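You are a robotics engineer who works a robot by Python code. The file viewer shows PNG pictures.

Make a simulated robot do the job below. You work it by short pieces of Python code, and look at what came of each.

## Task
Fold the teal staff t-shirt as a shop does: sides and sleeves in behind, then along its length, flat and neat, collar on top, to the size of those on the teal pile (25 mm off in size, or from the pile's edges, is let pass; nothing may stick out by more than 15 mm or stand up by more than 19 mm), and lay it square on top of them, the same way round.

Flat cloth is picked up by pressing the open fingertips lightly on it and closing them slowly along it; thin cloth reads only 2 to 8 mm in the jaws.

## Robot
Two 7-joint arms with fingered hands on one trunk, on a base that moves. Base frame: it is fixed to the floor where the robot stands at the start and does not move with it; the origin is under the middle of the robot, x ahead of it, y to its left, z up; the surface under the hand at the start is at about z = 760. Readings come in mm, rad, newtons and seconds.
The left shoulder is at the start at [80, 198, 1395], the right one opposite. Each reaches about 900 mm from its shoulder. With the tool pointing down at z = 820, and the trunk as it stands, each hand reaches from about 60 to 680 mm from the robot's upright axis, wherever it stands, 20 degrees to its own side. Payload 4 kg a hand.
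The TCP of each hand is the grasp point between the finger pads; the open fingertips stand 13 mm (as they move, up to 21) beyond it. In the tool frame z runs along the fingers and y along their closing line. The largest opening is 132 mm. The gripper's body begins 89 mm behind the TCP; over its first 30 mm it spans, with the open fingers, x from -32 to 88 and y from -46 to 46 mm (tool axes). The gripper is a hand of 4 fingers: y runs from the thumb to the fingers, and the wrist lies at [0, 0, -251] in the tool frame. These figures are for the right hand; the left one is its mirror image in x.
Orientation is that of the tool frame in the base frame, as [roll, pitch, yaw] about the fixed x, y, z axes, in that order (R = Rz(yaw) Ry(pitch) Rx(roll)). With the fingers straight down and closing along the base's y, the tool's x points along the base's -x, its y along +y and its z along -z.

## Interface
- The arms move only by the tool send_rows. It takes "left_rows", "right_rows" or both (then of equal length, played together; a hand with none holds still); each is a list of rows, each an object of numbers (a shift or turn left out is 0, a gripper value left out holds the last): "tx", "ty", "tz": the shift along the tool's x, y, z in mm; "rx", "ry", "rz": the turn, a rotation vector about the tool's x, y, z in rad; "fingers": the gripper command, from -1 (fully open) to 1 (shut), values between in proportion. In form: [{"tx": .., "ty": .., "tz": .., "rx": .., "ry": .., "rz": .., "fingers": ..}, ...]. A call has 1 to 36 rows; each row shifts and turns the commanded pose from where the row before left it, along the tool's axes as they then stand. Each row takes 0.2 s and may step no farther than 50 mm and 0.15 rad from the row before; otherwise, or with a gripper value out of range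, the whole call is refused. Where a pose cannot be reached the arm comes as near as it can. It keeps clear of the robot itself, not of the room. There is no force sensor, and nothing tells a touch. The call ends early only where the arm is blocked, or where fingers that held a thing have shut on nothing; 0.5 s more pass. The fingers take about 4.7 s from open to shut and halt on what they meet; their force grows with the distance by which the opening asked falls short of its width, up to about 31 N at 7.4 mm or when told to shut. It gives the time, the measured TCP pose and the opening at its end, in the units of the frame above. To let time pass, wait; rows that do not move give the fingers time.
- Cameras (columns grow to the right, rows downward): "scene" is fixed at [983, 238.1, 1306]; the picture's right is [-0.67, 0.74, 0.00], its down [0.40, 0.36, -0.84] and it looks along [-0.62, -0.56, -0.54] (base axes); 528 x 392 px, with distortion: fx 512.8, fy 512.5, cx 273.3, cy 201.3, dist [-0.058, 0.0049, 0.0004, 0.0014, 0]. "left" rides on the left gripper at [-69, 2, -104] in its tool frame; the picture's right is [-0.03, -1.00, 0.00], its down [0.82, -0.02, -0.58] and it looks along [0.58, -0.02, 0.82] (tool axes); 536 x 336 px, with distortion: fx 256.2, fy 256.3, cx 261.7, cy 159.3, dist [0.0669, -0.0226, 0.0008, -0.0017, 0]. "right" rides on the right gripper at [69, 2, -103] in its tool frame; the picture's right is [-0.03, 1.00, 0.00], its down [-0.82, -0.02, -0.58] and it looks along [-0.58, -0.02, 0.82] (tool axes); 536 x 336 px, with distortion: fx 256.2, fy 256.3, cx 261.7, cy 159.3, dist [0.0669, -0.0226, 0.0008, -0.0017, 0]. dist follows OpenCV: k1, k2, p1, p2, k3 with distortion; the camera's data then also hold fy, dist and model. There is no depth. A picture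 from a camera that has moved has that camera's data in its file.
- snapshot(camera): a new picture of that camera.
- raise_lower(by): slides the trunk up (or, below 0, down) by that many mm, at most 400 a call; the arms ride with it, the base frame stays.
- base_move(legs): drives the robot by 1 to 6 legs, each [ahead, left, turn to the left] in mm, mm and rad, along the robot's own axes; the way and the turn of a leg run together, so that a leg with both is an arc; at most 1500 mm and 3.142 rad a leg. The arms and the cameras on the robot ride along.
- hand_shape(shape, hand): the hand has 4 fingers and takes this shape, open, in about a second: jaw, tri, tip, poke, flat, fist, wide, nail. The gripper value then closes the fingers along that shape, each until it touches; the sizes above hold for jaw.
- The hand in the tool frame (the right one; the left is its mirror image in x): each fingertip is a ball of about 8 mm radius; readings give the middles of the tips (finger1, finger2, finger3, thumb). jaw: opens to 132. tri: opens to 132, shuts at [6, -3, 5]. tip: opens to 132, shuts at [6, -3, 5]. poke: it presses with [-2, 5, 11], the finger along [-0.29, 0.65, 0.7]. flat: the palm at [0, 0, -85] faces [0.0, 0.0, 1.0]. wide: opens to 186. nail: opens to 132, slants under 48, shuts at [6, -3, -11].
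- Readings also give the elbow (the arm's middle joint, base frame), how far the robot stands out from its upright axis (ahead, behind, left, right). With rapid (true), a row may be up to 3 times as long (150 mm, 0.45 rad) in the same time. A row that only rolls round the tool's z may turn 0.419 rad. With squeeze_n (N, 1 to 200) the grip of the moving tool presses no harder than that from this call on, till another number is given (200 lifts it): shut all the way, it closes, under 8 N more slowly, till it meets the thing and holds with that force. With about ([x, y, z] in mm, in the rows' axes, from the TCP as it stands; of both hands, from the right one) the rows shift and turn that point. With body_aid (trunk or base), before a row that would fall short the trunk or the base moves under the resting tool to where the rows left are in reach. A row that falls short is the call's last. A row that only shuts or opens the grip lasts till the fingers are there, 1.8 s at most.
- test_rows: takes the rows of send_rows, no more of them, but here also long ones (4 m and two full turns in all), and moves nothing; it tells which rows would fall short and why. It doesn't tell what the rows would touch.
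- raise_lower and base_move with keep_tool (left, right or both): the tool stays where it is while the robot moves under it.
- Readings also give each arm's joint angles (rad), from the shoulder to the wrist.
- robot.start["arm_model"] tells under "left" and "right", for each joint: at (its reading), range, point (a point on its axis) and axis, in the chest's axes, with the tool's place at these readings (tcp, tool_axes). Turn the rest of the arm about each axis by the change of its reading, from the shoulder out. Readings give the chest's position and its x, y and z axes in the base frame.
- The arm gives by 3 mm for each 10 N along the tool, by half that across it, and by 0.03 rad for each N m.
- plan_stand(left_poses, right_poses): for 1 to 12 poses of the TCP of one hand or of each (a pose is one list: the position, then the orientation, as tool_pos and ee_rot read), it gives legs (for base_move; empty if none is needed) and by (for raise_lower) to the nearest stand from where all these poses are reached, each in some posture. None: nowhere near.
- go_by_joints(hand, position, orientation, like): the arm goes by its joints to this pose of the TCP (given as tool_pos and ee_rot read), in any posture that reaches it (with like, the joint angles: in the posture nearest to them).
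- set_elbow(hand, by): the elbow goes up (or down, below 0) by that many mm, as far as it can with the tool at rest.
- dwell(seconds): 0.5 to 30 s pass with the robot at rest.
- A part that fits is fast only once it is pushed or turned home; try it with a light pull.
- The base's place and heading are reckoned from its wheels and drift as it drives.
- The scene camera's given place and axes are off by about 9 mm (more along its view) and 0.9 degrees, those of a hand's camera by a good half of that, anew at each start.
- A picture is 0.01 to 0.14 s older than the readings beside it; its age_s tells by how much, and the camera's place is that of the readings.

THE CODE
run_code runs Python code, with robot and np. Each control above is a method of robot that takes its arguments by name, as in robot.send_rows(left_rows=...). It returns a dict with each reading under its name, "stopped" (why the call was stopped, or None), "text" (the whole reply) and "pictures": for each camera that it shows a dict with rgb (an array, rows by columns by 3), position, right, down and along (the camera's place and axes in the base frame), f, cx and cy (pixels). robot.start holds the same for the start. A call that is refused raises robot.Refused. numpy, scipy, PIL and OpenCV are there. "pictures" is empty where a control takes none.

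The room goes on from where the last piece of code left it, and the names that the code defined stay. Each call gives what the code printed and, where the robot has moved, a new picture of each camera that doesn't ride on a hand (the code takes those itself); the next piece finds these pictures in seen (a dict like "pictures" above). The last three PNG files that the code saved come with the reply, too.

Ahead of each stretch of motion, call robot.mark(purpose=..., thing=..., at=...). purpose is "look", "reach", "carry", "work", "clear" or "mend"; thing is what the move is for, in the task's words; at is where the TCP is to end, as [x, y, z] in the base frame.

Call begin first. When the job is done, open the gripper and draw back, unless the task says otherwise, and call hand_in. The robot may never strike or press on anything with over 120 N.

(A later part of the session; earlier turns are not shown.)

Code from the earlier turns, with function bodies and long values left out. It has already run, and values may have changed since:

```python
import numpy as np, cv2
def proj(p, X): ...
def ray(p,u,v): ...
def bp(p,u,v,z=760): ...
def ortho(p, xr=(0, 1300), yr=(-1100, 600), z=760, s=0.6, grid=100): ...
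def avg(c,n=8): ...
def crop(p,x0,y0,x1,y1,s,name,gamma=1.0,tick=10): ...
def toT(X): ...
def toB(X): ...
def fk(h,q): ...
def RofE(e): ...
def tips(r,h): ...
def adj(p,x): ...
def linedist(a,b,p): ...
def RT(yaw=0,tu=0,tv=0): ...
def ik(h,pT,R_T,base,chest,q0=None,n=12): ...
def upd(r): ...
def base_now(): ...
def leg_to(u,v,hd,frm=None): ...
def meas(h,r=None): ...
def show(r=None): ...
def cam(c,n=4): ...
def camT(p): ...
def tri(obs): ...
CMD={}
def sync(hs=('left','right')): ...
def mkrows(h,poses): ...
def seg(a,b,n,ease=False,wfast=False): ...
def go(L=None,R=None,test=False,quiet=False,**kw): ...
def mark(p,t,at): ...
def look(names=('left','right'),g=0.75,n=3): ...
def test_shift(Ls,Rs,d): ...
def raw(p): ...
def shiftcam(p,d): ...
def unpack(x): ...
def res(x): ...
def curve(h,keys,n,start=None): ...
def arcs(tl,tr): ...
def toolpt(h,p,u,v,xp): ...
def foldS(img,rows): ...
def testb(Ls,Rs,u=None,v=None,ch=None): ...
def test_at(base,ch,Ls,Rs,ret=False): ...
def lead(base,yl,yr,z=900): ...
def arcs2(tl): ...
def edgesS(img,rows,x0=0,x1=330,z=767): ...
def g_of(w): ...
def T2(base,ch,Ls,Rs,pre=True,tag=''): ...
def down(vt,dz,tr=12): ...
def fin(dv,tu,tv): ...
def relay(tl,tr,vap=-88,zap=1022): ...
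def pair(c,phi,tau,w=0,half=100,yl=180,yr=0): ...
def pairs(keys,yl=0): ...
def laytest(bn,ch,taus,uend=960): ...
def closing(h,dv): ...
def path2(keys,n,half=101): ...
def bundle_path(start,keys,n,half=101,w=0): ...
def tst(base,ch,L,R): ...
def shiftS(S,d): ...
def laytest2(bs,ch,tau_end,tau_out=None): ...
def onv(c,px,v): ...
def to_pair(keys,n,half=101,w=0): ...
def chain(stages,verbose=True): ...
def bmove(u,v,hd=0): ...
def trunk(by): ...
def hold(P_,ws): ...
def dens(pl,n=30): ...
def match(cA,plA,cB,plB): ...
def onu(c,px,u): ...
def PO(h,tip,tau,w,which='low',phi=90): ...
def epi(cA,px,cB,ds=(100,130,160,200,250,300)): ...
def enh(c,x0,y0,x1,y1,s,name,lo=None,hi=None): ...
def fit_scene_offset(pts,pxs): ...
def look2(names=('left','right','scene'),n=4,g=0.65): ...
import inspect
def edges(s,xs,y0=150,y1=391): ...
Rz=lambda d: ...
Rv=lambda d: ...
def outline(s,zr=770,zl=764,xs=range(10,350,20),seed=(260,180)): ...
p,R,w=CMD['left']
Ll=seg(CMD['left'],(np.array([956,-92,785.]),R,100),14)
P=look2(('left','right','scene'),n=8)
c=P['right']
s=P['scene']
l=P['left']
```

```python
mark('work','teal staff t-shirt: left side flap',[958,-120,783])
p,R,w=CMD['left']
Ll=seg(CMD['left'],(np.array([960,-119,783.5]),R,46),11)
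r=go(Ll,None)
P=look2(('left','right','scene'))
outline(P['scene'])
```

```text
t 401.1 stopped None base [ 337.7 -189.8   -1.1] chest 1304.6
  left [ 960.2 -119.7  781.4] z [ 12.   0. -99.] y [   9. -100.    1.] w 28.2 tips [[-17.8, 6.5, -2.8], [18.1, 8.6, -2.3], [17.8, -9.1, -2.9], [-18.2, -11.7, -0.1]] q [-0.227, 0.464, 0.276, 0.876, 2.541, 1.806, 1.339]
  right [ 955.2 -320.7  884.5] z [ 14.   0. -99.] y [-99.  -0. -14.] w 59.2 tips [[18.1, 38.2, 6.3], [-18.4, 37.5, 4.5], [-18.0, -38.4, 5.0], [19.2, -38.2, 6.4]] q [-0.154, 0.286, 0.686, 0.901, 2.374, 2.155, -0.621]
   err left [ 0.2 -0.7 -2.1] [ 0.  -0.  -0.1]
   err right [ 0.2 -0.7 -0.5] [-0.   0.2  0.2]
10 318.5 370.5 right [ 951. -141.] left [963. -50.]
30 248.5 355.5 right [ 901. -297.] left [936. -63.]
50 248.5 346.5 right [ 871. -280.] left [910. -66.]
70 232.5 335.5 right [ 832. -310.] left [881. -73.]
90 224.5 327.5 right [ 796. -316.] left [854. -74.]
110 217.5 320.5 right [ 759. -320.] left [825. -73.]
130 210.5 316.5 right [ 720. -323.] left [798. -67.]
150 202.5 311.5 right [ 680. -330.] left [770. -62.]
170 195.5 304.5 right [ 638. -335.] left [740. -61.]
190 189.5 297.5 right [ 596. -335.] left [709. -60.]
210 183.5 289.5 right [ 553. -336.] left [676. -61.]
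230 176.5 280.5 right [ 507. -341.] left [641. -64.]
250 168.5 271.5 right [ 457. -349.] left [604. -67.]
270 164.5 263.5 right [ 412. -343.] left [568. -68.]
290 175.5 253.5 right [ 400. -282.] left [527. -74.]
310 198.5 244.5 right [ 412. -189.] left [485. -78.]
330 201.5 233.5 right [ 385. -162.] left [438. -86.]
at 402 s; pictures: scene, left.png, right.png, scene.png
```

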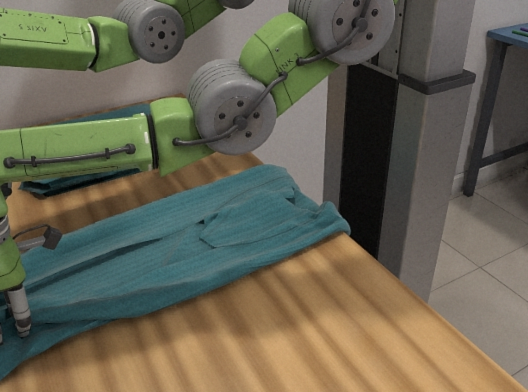

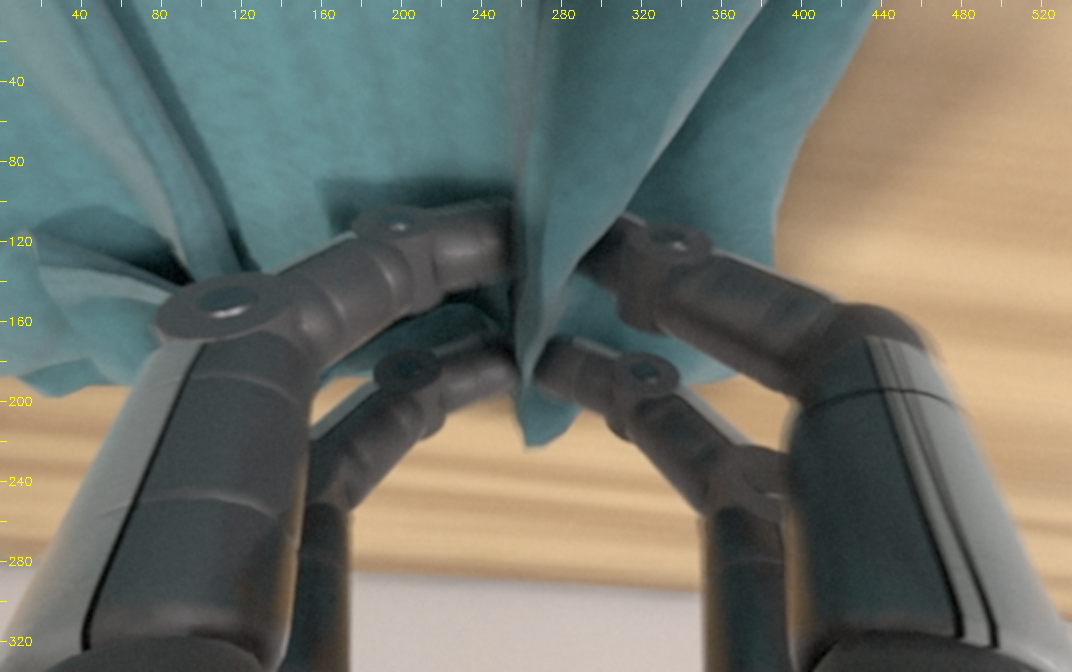

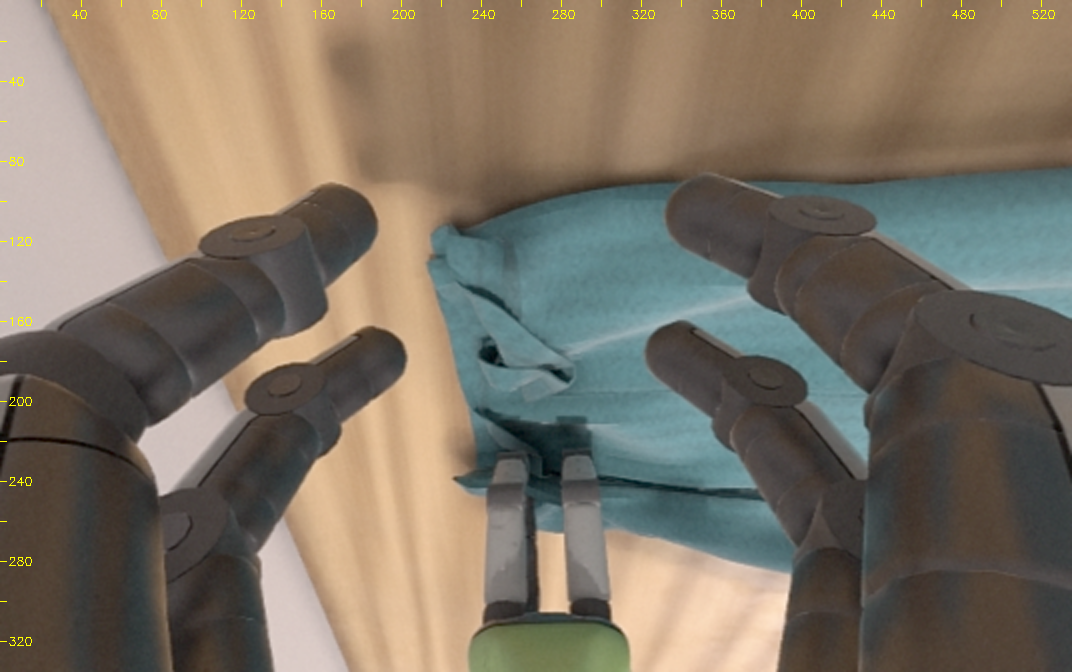

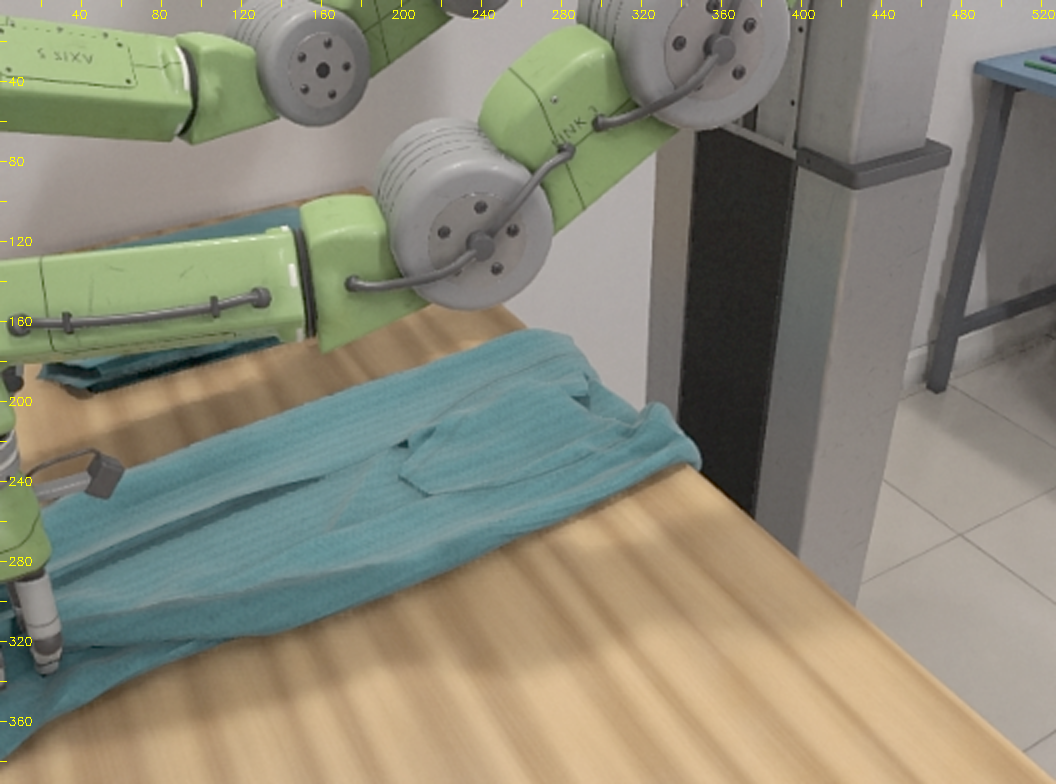

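```python
p,R,w=CMD['left']
r=robot.dwell(seconds=0.5); show(r)
Ll=seg(CMD['left'],(np.array([960,-119,786.]),R,56),4)
Ll+=[Ll[-1]]*2
r=go(Ll,None)
P=look2(('left','right','scene'))
```

```text
t 402.7 stopped None base [ 337.7 -189.8   -1.1] chest 1304.6
  left [ 959.9 -120.2  781.9] z [ 12.   0. -99.] y [   9. -100.    1.] w 15.3 tips [[-17.2, 14.3, 5.4], [17.9, 13.6, 5.4], [18.3, -13.1, 3.6], [-17.5, -14.8, 4.1]] q [-0.229, 0.463, 0.278, 0.878, 2.541, 1.808, 1.339]
  right [ 955.1 -320.7  884.6] z [ 14.   0. -99.] y [-99.  -0. -14.] w 59.2 tips [[18.1, 38.2, 6.3], [-18.4, 37.5, 4.5], [-18.0, -38.4, 5.0], [19.2, -38.2, 6.4]] q [-0.154, 0.288, 0.686, 0.901, 2.374, 2.155, -0.621]
t 404.7 stopped None base [ 337.7 -189.8   -1.1] chest 1304.6
  left [ 960.  -120.2  784.3] z [ 12.   0. -99.] y [   9. -100.    1.] w 56.1 tips [[-18.2, 36.0, 3.8], [18.4, 36.7, 5.4], [17.6, -35.1, 4.5], [-18.8, -36.1, 5.2]] q [-0.229, 0.459, 0.283, 0.883, 2.536, 1.819, 1.333]
  right [ 955.  -320.6  884.6] z [ 14.   0. -99.] y [-99.  -0. -14.] w 59.2 tips [[18.1, 38.2, 6.3], [-18.4, 37.5, 4.5], [-18.0, -38.4, 5.0], [19.2, -38.2, 6.4]] q [-0.154, 0.286, 0.686, 0.901, 2.374, 2.155, -0.621]
   err left [-0.  -1.2 -1.7] [ 0.1 -0.1 -0.1]
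   err right [ 0.  -0.6 -0.4] [-0.   0.2  0.1]
at 405 s; pictures: scene, left.png, right.png, scene.png
```

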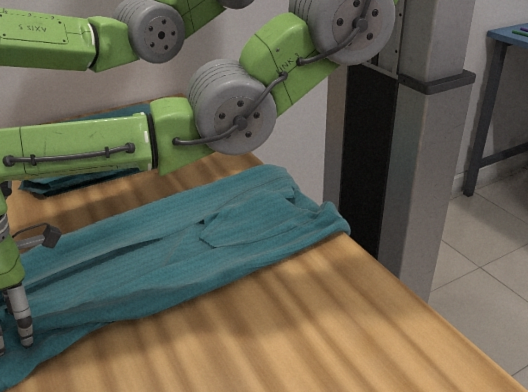

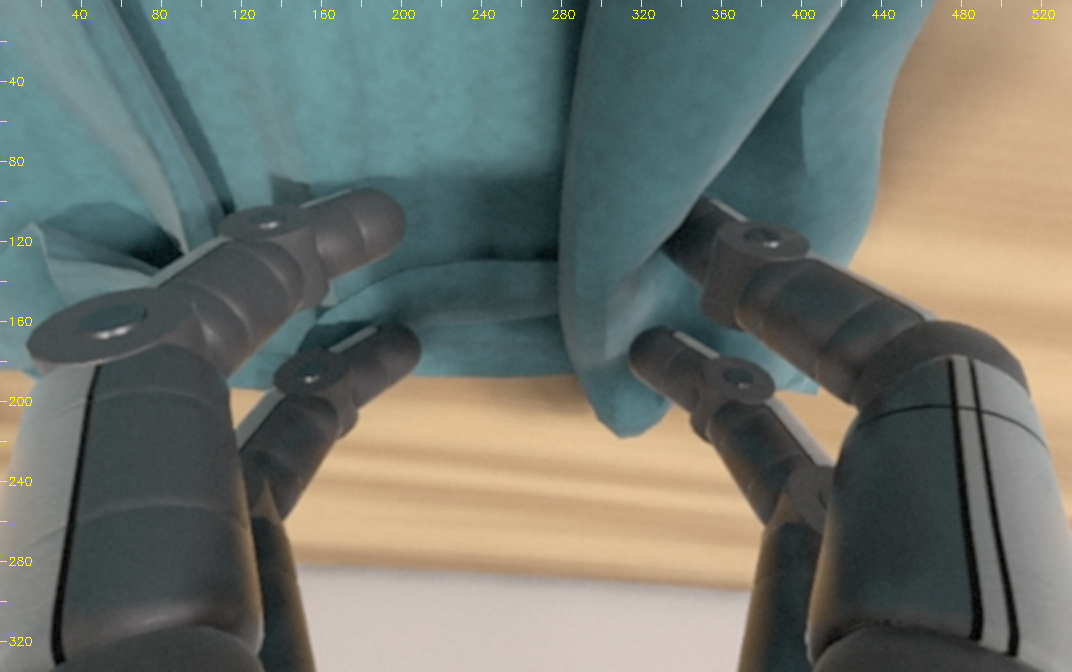

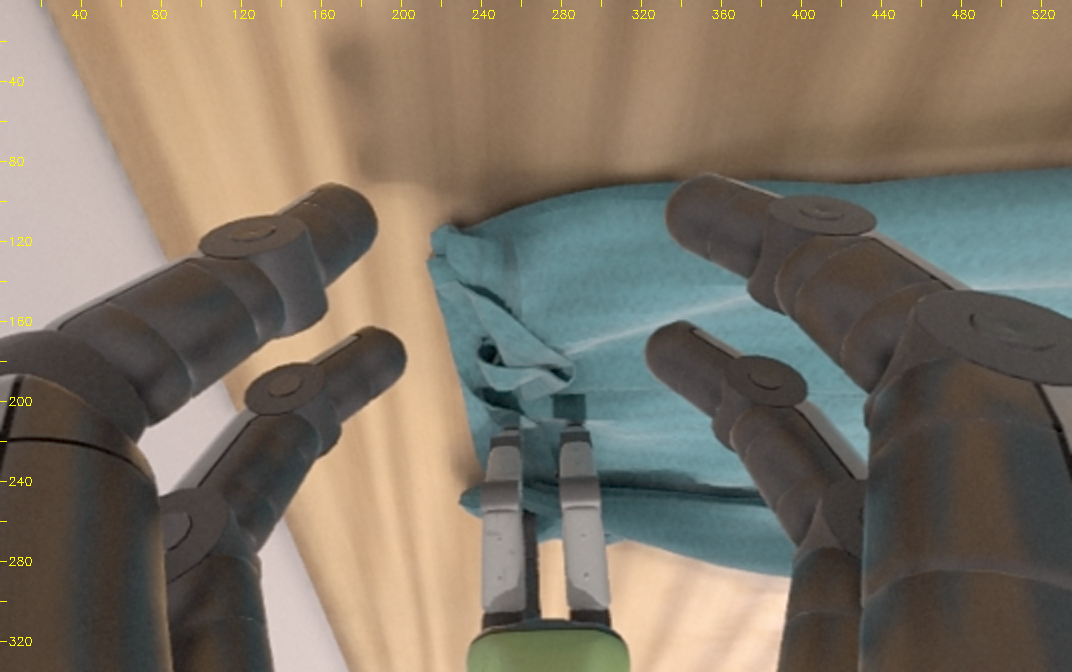

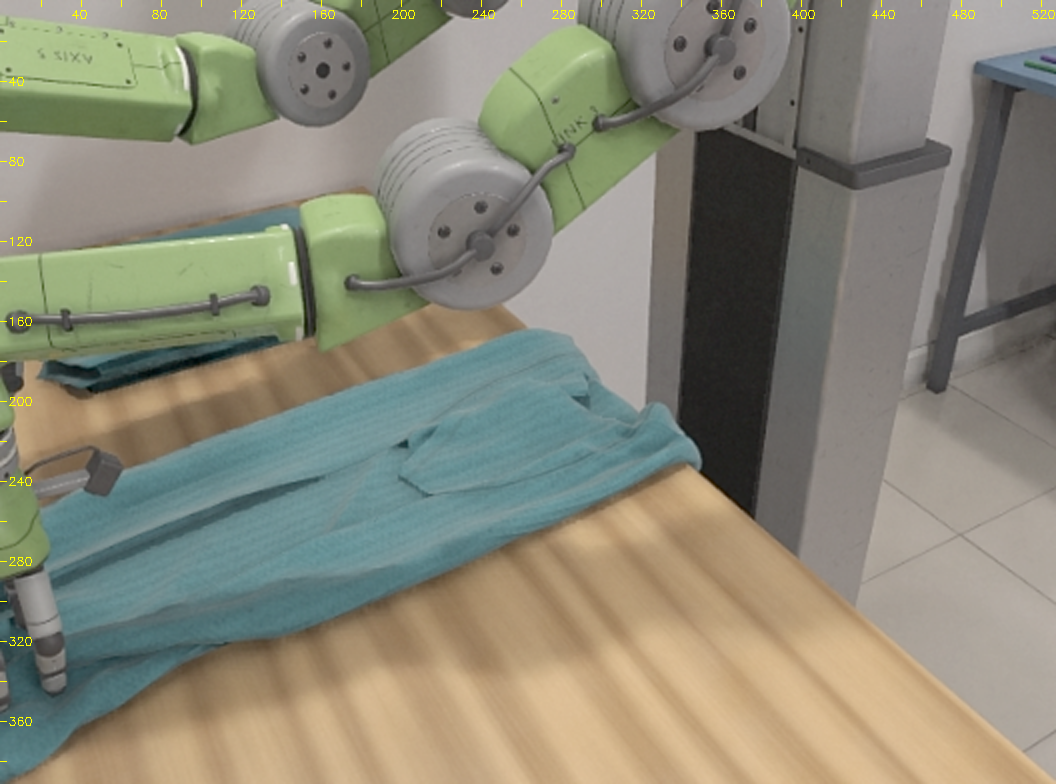

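```python
mark('work','teal staff t-shirt: left side flap',[850,-110,779])
p,R,w=CMD['left']
R0=Rz(5)@np.array([[1,0,0],[0,-1,0],[0,0,-1.]])
k=[(0.35,np.array([955,-122,822.]),R,56),(0.7,np.array([890,-115,845.]),R0,40),(1.0,np.array([845,-112,835.]),R0,30)]
Ll=curve('left',k,10)
r=go(Ll,None)
P=look2(('left','right','scene'))
outline(P['scene'])
```

```text
t 407.2 stopped None base [ 337.7 -189.8   -1.1] chest 1304.6
  left [ 845.  -113.2  833. ] z [   0.   -0. -100.] y [   9. -100.    0.] w 27.2 tips [[-17.7, 19.0, 4.7], [18.5, 18.7, 5.0], [18.2, -18.5, 4.5], [-17.9, -21.9, 5.2]] q [-0.258, 0.016, 0.658, 1.203, 2.241, 2.384, 1.033]
  right [ 954.9 -320.5  884.7] z [ 14.   0. -99.] y [-99.  -0. -14.] w 59.2 tips [[18.1, 38.2, 6.3], [-18.4, 37.5, 4.5], [-18.0, -38.4, 5.0], [19.2, -38.2, 6.4]] q [-0.152, 0.29, 0.684, 0.899, 2.374, 2.154, -0.62]
   err left [ 0.  -1.2 -2. ] [-0.1 -0.2 -0. ]
   err right [-0.1 -0.5 -0.3] [-0.   0.2  0.2]
10 258.5 386.5 right [ 935. -286.] left [966. -24.]
30 249.5 371.5 right [ 902. -295.] left [940. -36.]
50 252.5 356.5 right [ 873. -269.] left [913. -48.]
70 235.5 344.5 right [ 834. -300.] left [885. -56.]
90 269.5 330.5 right [ 825. -192.] left [855. -68.]
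110 217.5 321.5 right [ 759. -320.] left [826. -71.]
130 210.5 317.5 right [ 720. -323.] left [799. -65.]
150 202.5 313.5 right [ 680. -330.] left [771. -58.]
170 195.5 306.5 right [ 638. -335.] left [741. -57.]
190 189.5 297.5 right [ 596. -335.] left [709. -60.]
210 183.5 289.5 right [ 553. -336.] left [676. -61.]
230 176.5 281.5 right [ 507. -341.] left [642. -62.]
250 168.5 271.5 right [ 457. -349.] left [604. -67.]
270 164.5 263.5 right [ 412. -343.] left [568. -68.]
290 175.5 253.5 right [ 400. -282.] left [527. -74.]
310 198.5 244.5 right [ 412. -189.] left [485. -78.]
330 201.5 233.5 right [ 385. -162.] left [438. -86.]
at 407 s; pictures: scene, left.png, right.png, scene.png
```

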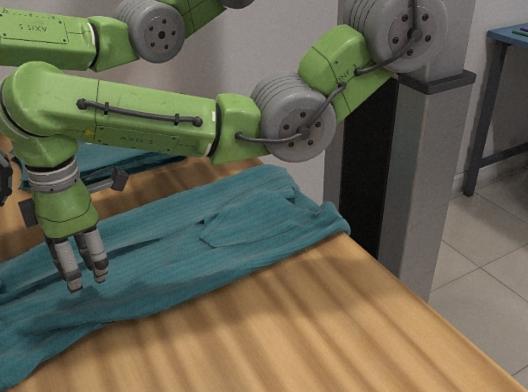

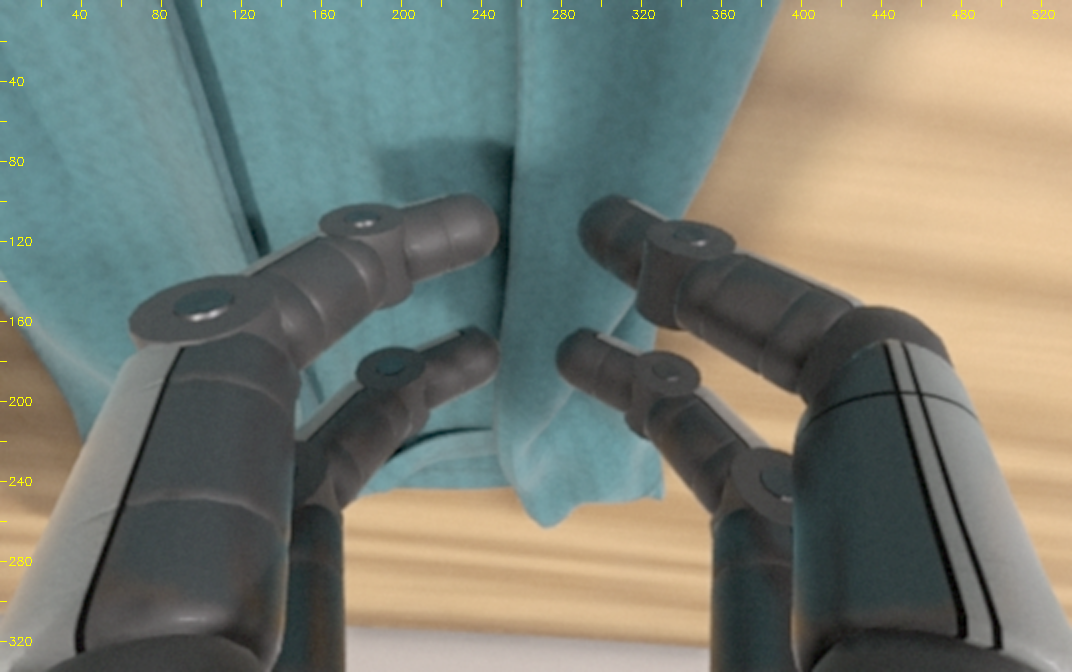

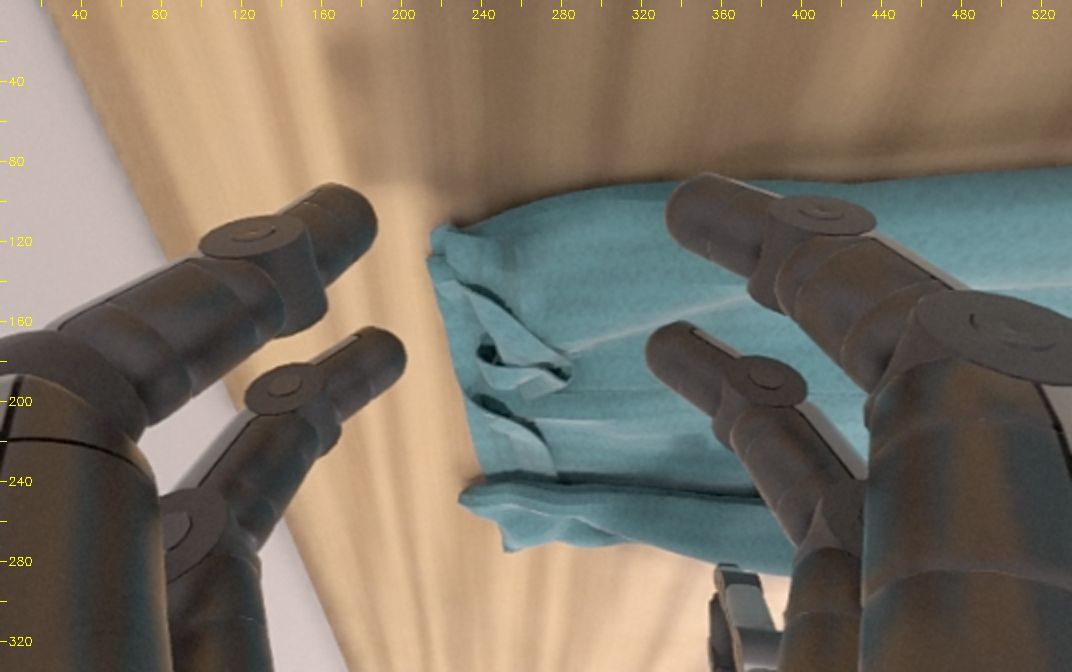

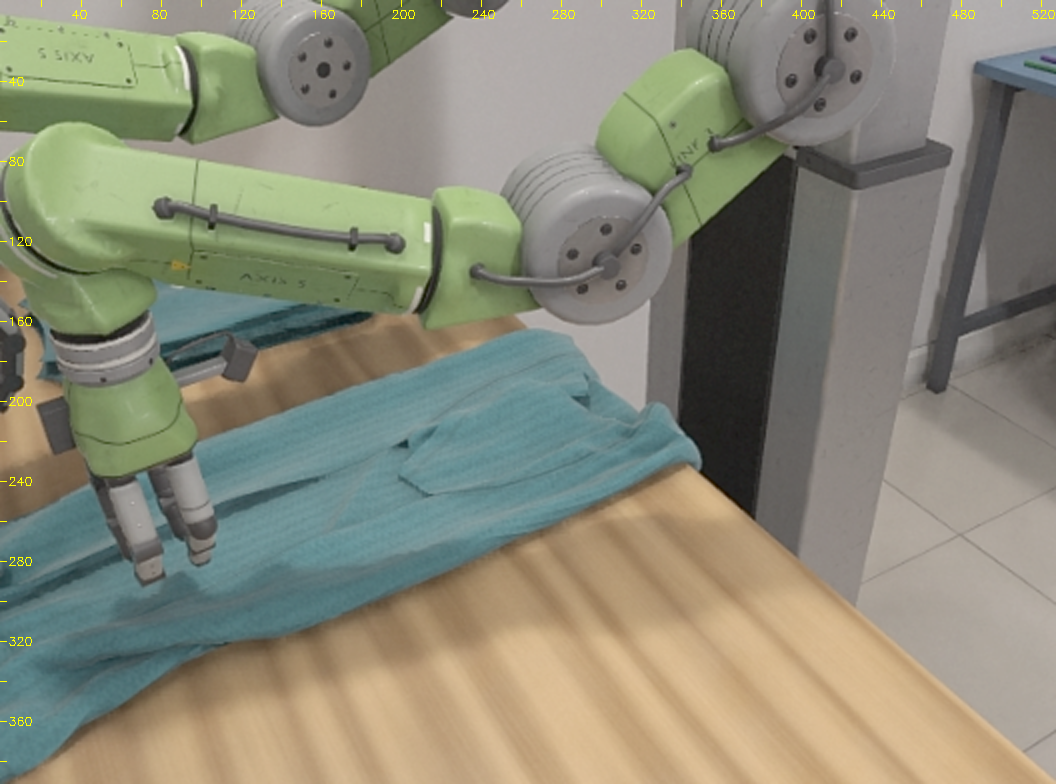

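```python
c=P['right']; s=P['scene']; l=P['left']
enh(l,200,0,420,280,4,'a.png')
for px in [(257,0),(257,50),(255,100),(252,150),(248,200),(252,230),(273,262),(388,0),(368,55),(348,97),(312,155),(280,195),(329,248),(328,222)]:
    print('L',px,[np.round(bp(l,*px,z=z)) for z in (764,775,790)])
for px in [(250,242),(300,243),(340,246),(380,249),(228,249),(252,274),(320,271),(350,280),(390,286)]:
    print('R',px,[np.round(bp(c,*px,z=z)) for z in (764,775,790)])
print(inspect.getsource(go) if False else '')
```

```text
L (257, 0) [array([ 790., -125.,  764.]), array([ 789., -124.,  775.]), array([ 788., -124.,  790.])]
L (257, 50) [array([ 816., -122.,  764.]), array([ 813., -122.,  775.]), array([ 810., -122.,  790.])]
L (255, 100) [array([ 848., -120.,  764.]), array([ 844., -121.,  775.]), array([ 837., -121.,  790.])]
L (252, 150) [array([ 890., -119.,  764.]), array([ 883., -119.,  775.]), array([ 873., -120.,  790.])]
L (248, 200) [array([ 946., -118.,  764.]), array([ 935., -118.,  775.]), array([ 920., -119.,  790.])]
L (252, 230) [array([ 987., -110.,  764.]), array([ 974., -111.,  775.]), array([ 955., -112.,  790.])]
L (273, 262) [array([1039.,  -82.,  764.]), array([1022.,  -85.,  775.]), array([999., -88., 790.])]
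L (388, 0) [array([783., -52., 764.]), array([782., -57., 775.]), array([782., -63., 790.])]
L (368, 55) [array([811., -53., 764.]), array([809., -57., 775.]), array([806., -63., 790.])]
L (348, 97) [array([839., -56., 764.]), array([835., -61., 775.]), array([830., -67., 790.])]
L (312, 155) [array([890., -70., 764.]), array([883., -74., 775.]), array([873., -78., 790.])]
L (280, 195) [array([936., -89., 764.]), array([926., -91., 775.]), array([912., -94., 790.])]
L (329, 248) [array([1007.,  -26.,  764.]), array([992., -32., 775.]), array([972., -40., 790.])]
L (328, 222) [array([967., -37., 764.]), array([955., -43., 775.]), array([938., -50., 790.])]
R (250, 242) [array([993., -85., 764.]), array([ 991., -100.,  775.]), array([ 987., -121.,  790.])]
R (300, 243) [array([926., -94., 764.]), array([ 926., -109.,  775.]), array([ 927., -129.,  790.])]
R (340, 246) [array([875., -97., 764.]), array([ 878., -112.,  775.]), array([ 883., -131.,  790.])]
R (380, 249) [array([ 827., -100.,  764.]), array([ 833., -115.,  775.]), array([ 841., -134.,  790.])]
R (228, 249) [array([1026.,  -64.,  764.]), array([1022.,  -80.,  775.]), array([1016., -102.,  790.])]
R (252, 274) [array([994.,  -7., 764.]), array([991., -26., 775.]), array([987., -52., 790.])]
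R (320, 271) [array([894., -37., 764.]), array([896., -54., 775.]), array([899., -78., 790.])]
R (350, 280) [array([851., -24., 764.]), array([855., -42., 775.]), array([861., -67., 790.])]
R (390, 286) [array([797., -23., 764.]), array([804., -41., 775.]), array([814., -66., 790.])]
at 407 s; pictures: a.png
```

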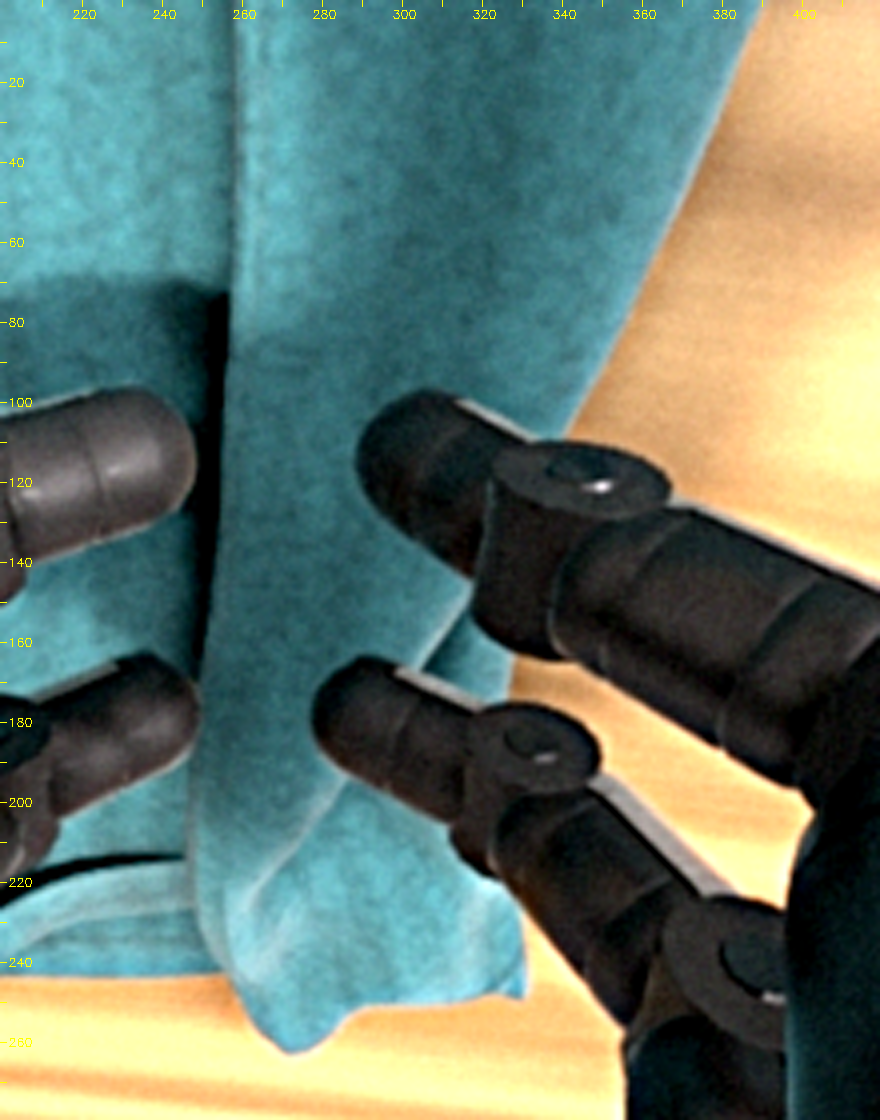

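```python
sync()
def pinpose(A,w,zB,yaw=5,sgn=1):
    # left hand, closing across the strip; A = pinned tips, other tips w+16 away on side sgn (+1: toward +v)
    d=w+16.; A=np.array(A,float)
    x=np.array([np.cos(np.radians(yaw)),np.sin(np.radians(yaw)),0]); e=np.array([-x[1],x[0],0])*sgn
    dz=zB-A[2]; B=A+e*np.sqrt(d*d-dz*dz)+np.array([0,0,dz])
    y=(A-B)/d*sgn; z=np.cross(x,y); R=np.column_stack([x,y,z])
    return ((A+B)/2-5*z,R,w)
A=[845,-113,772.6]
a=pinpose([845,-113,800],14,806); b=pinpose(A,14,778)
print(np.round(b[0],1),np.round(b[1],2))
Ll=seg(CMD['left'],a,4)+seg(a,b,5,ease=True)
r=go(Ll,None)
P=look2(('left',))
```

```text
[843.8 -99.2 780.2] [[ 1.   0.1 -0. ]
 [ 0.1 -1.   0.2]
 [ 0.  -0.2 -1. ]]
t 409.5 stopped None base [ 337.7 -189.8   -1.1] chest 1304.7
  left [843.6 -99.2 781.9] z [ -2.  18. -98.] y [  9. -98. -18.] w 15.0 tips [[-17.7, 15.4, 5.3], [18.0, 15.1, 5.5], [18.2, -14.1, 4.5], [-17.4, -14.8, 5.2]] q [-0.323, 0.103, 0.522, 1.091, 2.168, 2.243, 1.164]
  right [ 954.8 -320.8  884.6] z [ 14.   0. -99.] y [-99.  -0. -14.] w 59.2 tips [[18.1, 38.2, 6.3], [-18.4, 37.5, 4.5], [-18.0, -38.4, 5.0], [19.2, -38.2, 6.4]] q [-0.152, 0.29, 0.684, 0.899, 2.374, 2.154, -0.62]
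   err left [-0.2 -0.   1.7] [0.2 0.2 0.1]
   err right [-0.1 -0.3 -0.1] [-0.  -0.  -0.1]
at 409 s; pictures: scene, left.png
```

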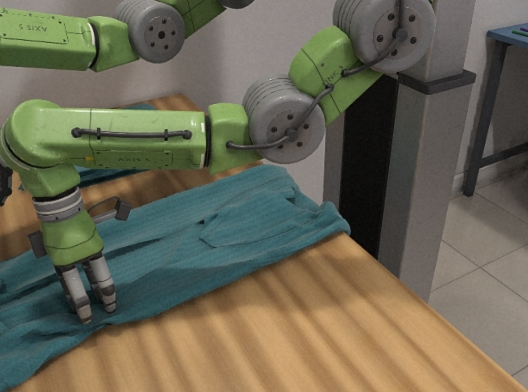

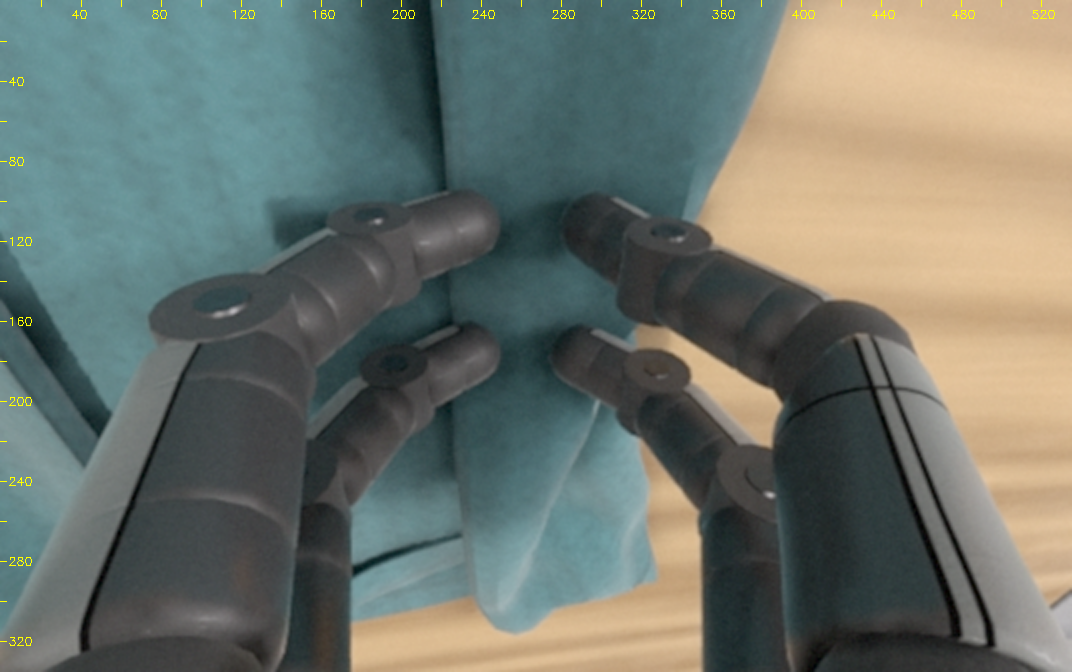

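```python
A=[845,-113,770.4]
Ll=[pinpose(A,14,776)]+[pinpose(A,w,775.5) for w in np.linspace(19,84,14)]
r=go(Ll,None)
P=look2(('left','right','scene'))
outline(P['scene'])
```

```text
t 413.0 stopped None base [ 337.8 -189.7   -1.1] chest 1304.7
  left [840.5 -62.6 779.9] z [  -0.    5. -100.] y [  9. -99.  -5.] w 84.0 tips [[-18.3, 49.2, 4.9], [17.7, 54.0, 4.9], [18.1, -49.6, 4.4], [-17.2, -49.6, 4.9]] q [-0.175, 0.009, 0.541, 1.203, 2.314, 2.199, 1.065]
  right [ 954.8 -320.4  884.9] z [ 14.   0. -99.] y [-99.  -0. -14.] w 59.2 tips [[18.1, 38.2, 6.3], [-18.4, 37.5, 4.5], [-18.0, -38.4, 5.0], [19.2, -38.2, 6.4]] q [-0.152, 0.29, 0.682, 0.899, 2.375, 2.154, -0.62]
   err left [-0.1  0.9  2. ] [-0.  -0.1  0.1]
   err right [-0.2  0.2  0.2] [-0.   0.1 -0. ]
110 217.5 234.5 right [ 759. -320.] left [ 771. -277.]
130 210.5 307.5 right [ 720. -323.] left [793. -84.]
150 202.5 315.5 right [ 680. -330.] left [772. -54.]
170 195.5 307.5 right [ 638. -335.] left [742. -55.]
190 189.5 298.5 right [ 596. -335.] left [709. -58.]
210 183.5 290.5 right [ 553. -336.] left [677. -59.]
230 181.5 281.5 right [ 516. -323.] left [642. -62.]
250 184.5 271.5 right [ 486. -292.] left [604. -67.]
270 177.5 263.5 right [ 439. -296.] left [568. -68.]
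290 175.5 253.5 right [ 400. -282.] left [527. -74.]
310 198.5 244.5 right [ 412. -189.] left [485. -78.]
330 201.5 233.5 right [ 385. -162.] left [438. -86.]
at 413 s; pictures: scene, left.png, right.png, scene.png
```

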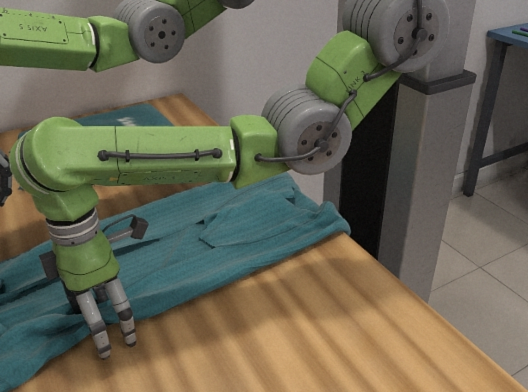

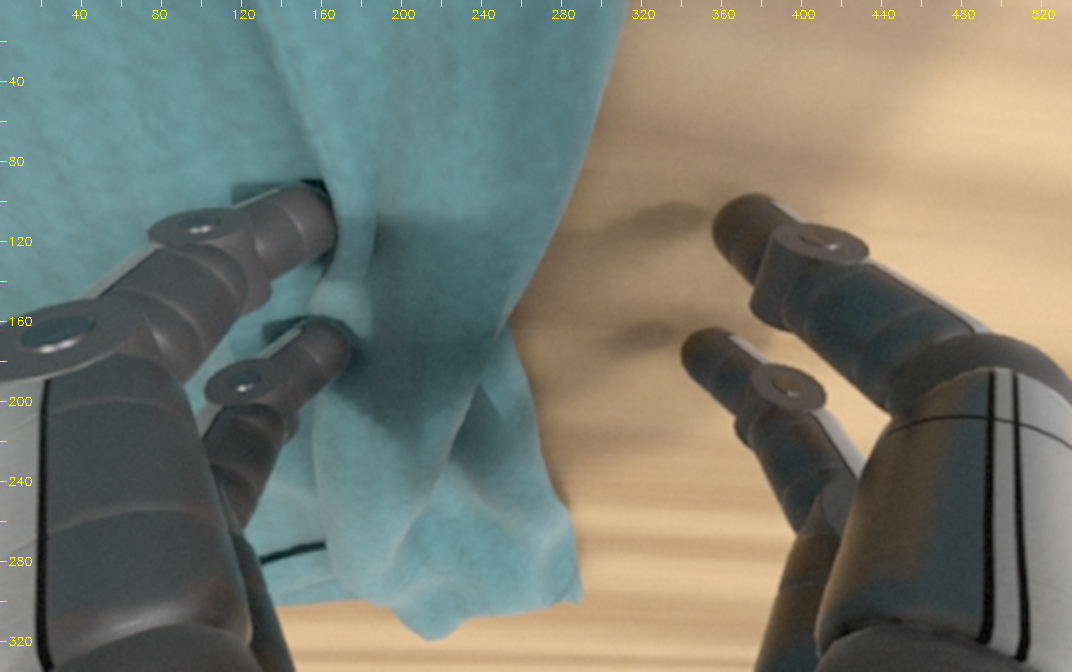

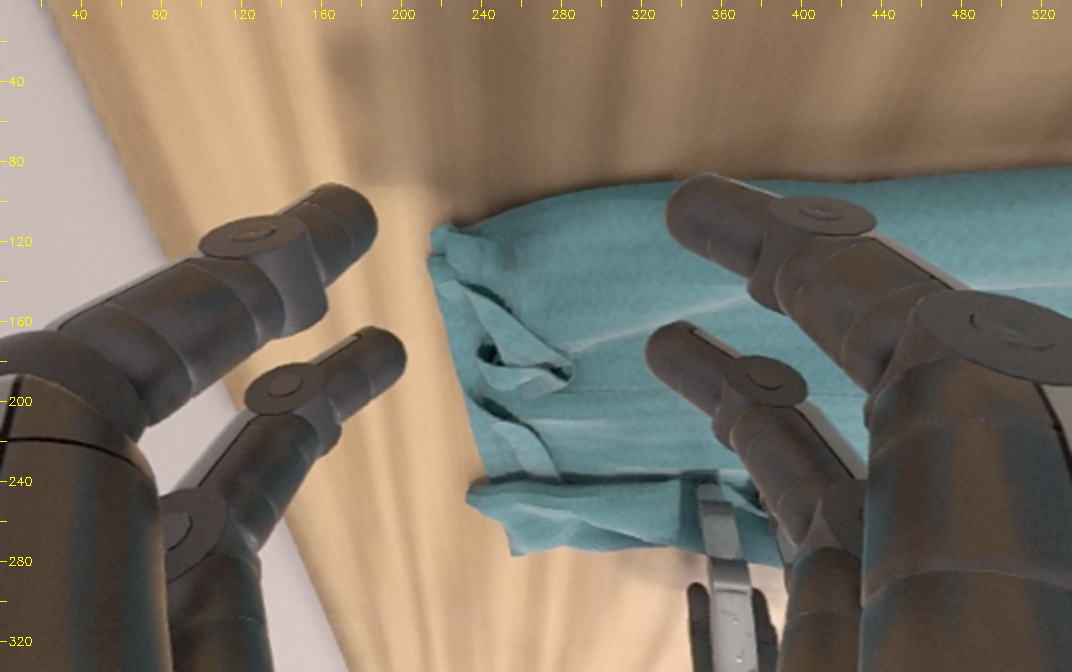

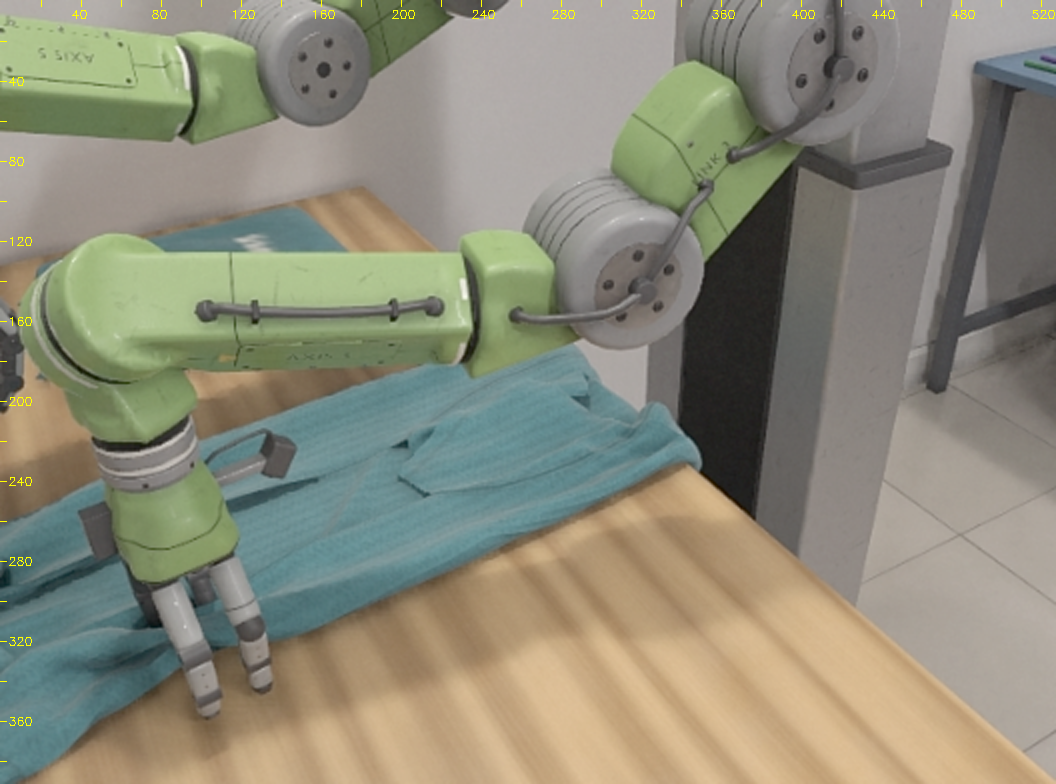

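```python
def shov(A,w,th,yaw=5):
    return pinpose(A,w,A[2]+(w+16)*np.sin(np.radians(th)),yaw)
k=[(0.25,)+pinpose([845,-118,800],84,812),(0.7,)+shov([845,-150,795],66,30),(1.0,)+shov([845,-142,775.5],62,35)]
Ll=curve('left',k,12)
Ll+=seg(Ll[-1],shov([838,-50,775.5],62,35),10)
pr,Rr_,wr=CMD['right']
Rr=seg(CMD['right'],(pr+np.array([0,-70,0.]),Rr_,wr),6); Rr+=[Rr[-1]]*(len(Ll)-len(Rr))
t=go(Ll,None,test=True,quiet=True)
t=go(Ll,Rr,test=True,quiet=True)
```

```text
every row is in reach
left fingertips at the last pose, as now bent (base frame): [[765.0, -302.0, 769.0], [800.0, -312.0, 767.0], [818.0, -229.0, 827.0], [783.0, -222.0, 827.0]]
every row is in reach
left fingertips at the last pose, as now bent (base frame): [[765.0, -302.0, 769.0], [800.0, -312.0, 767.0], [818.0, -229.0, 827.0], [783.0, -222.0, 827.0]]
right fingertips at the last pose, as now bent (base frame): [[755.0, -663.0, 873.0], [767.0, -629.0, 874.0], [838.0, -651.0, 885.0], [827.0, -685.0, 884.0]]
at 413 s; pictures: scene
```

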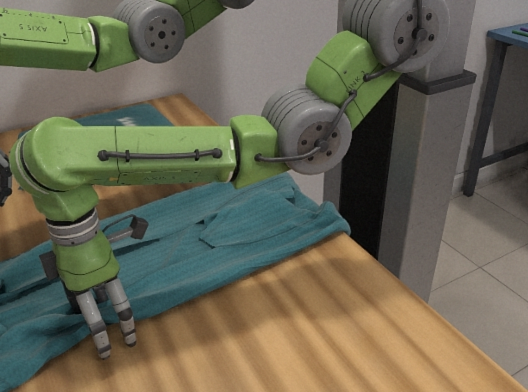

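```python
mark('work','teal staff t-shirt: left side flap',[840,-20,800])
k=[(0.25,)+pinpose([845,-118,800],84,812),(0.7,)+shov([845,-148,797],66,30),(1.0,)+shov([845,-142,775.0],62,35)]
Ll=curve('left',k,12)
Rr=seg(CMD['right'],(pr+np.array([0,-70,0.]),Rr_,wr),6); Rr+=[Rr[-1]]*(len(Ll)-len(Rr))
r=go(Ll,Rr)
P=look2(('left','right','scene'))
```

```text
t 416.7 stopped None base [ 337.7 -189.8   -1.1] chest 1307.4
  left [ 842.3 -113.3  801.4] z [ -6.  57. -82.] y [  7. -81. -58.] w 61.2 tips [[-17.8, 38.5, 4.7], [18.4, 38.9, 4.4], [18.1, -39.4, 4.8], [-18.0, -37.3, 5.6]] q [-0.527, 0.368, 0.398, 0.77, 1.705, 2.424, 1.199]
  right [ 955.1 -390.3  883.9] z [ 14.   0. -99.] y [-99.  -0. -14.] w 59.2 tips [[18.1, 38.2, 6.3], [-18.4, 37.5, 4.5], [-18.0, -38.4, 5.0], [19.2, -38.2, 6.4]] q [-0.016, 0.255, 0.724, 0.887, 2.403, 2.138, -0.744]
   err left [-0.2 -0.3 -0.1] [0.2 0.4 0.1]
   err right [ 0.2  0.2 -0.8] [0.1 0.1 0. ]
at 417 s; pictures: scene, left.png, right.png, scene.png
```

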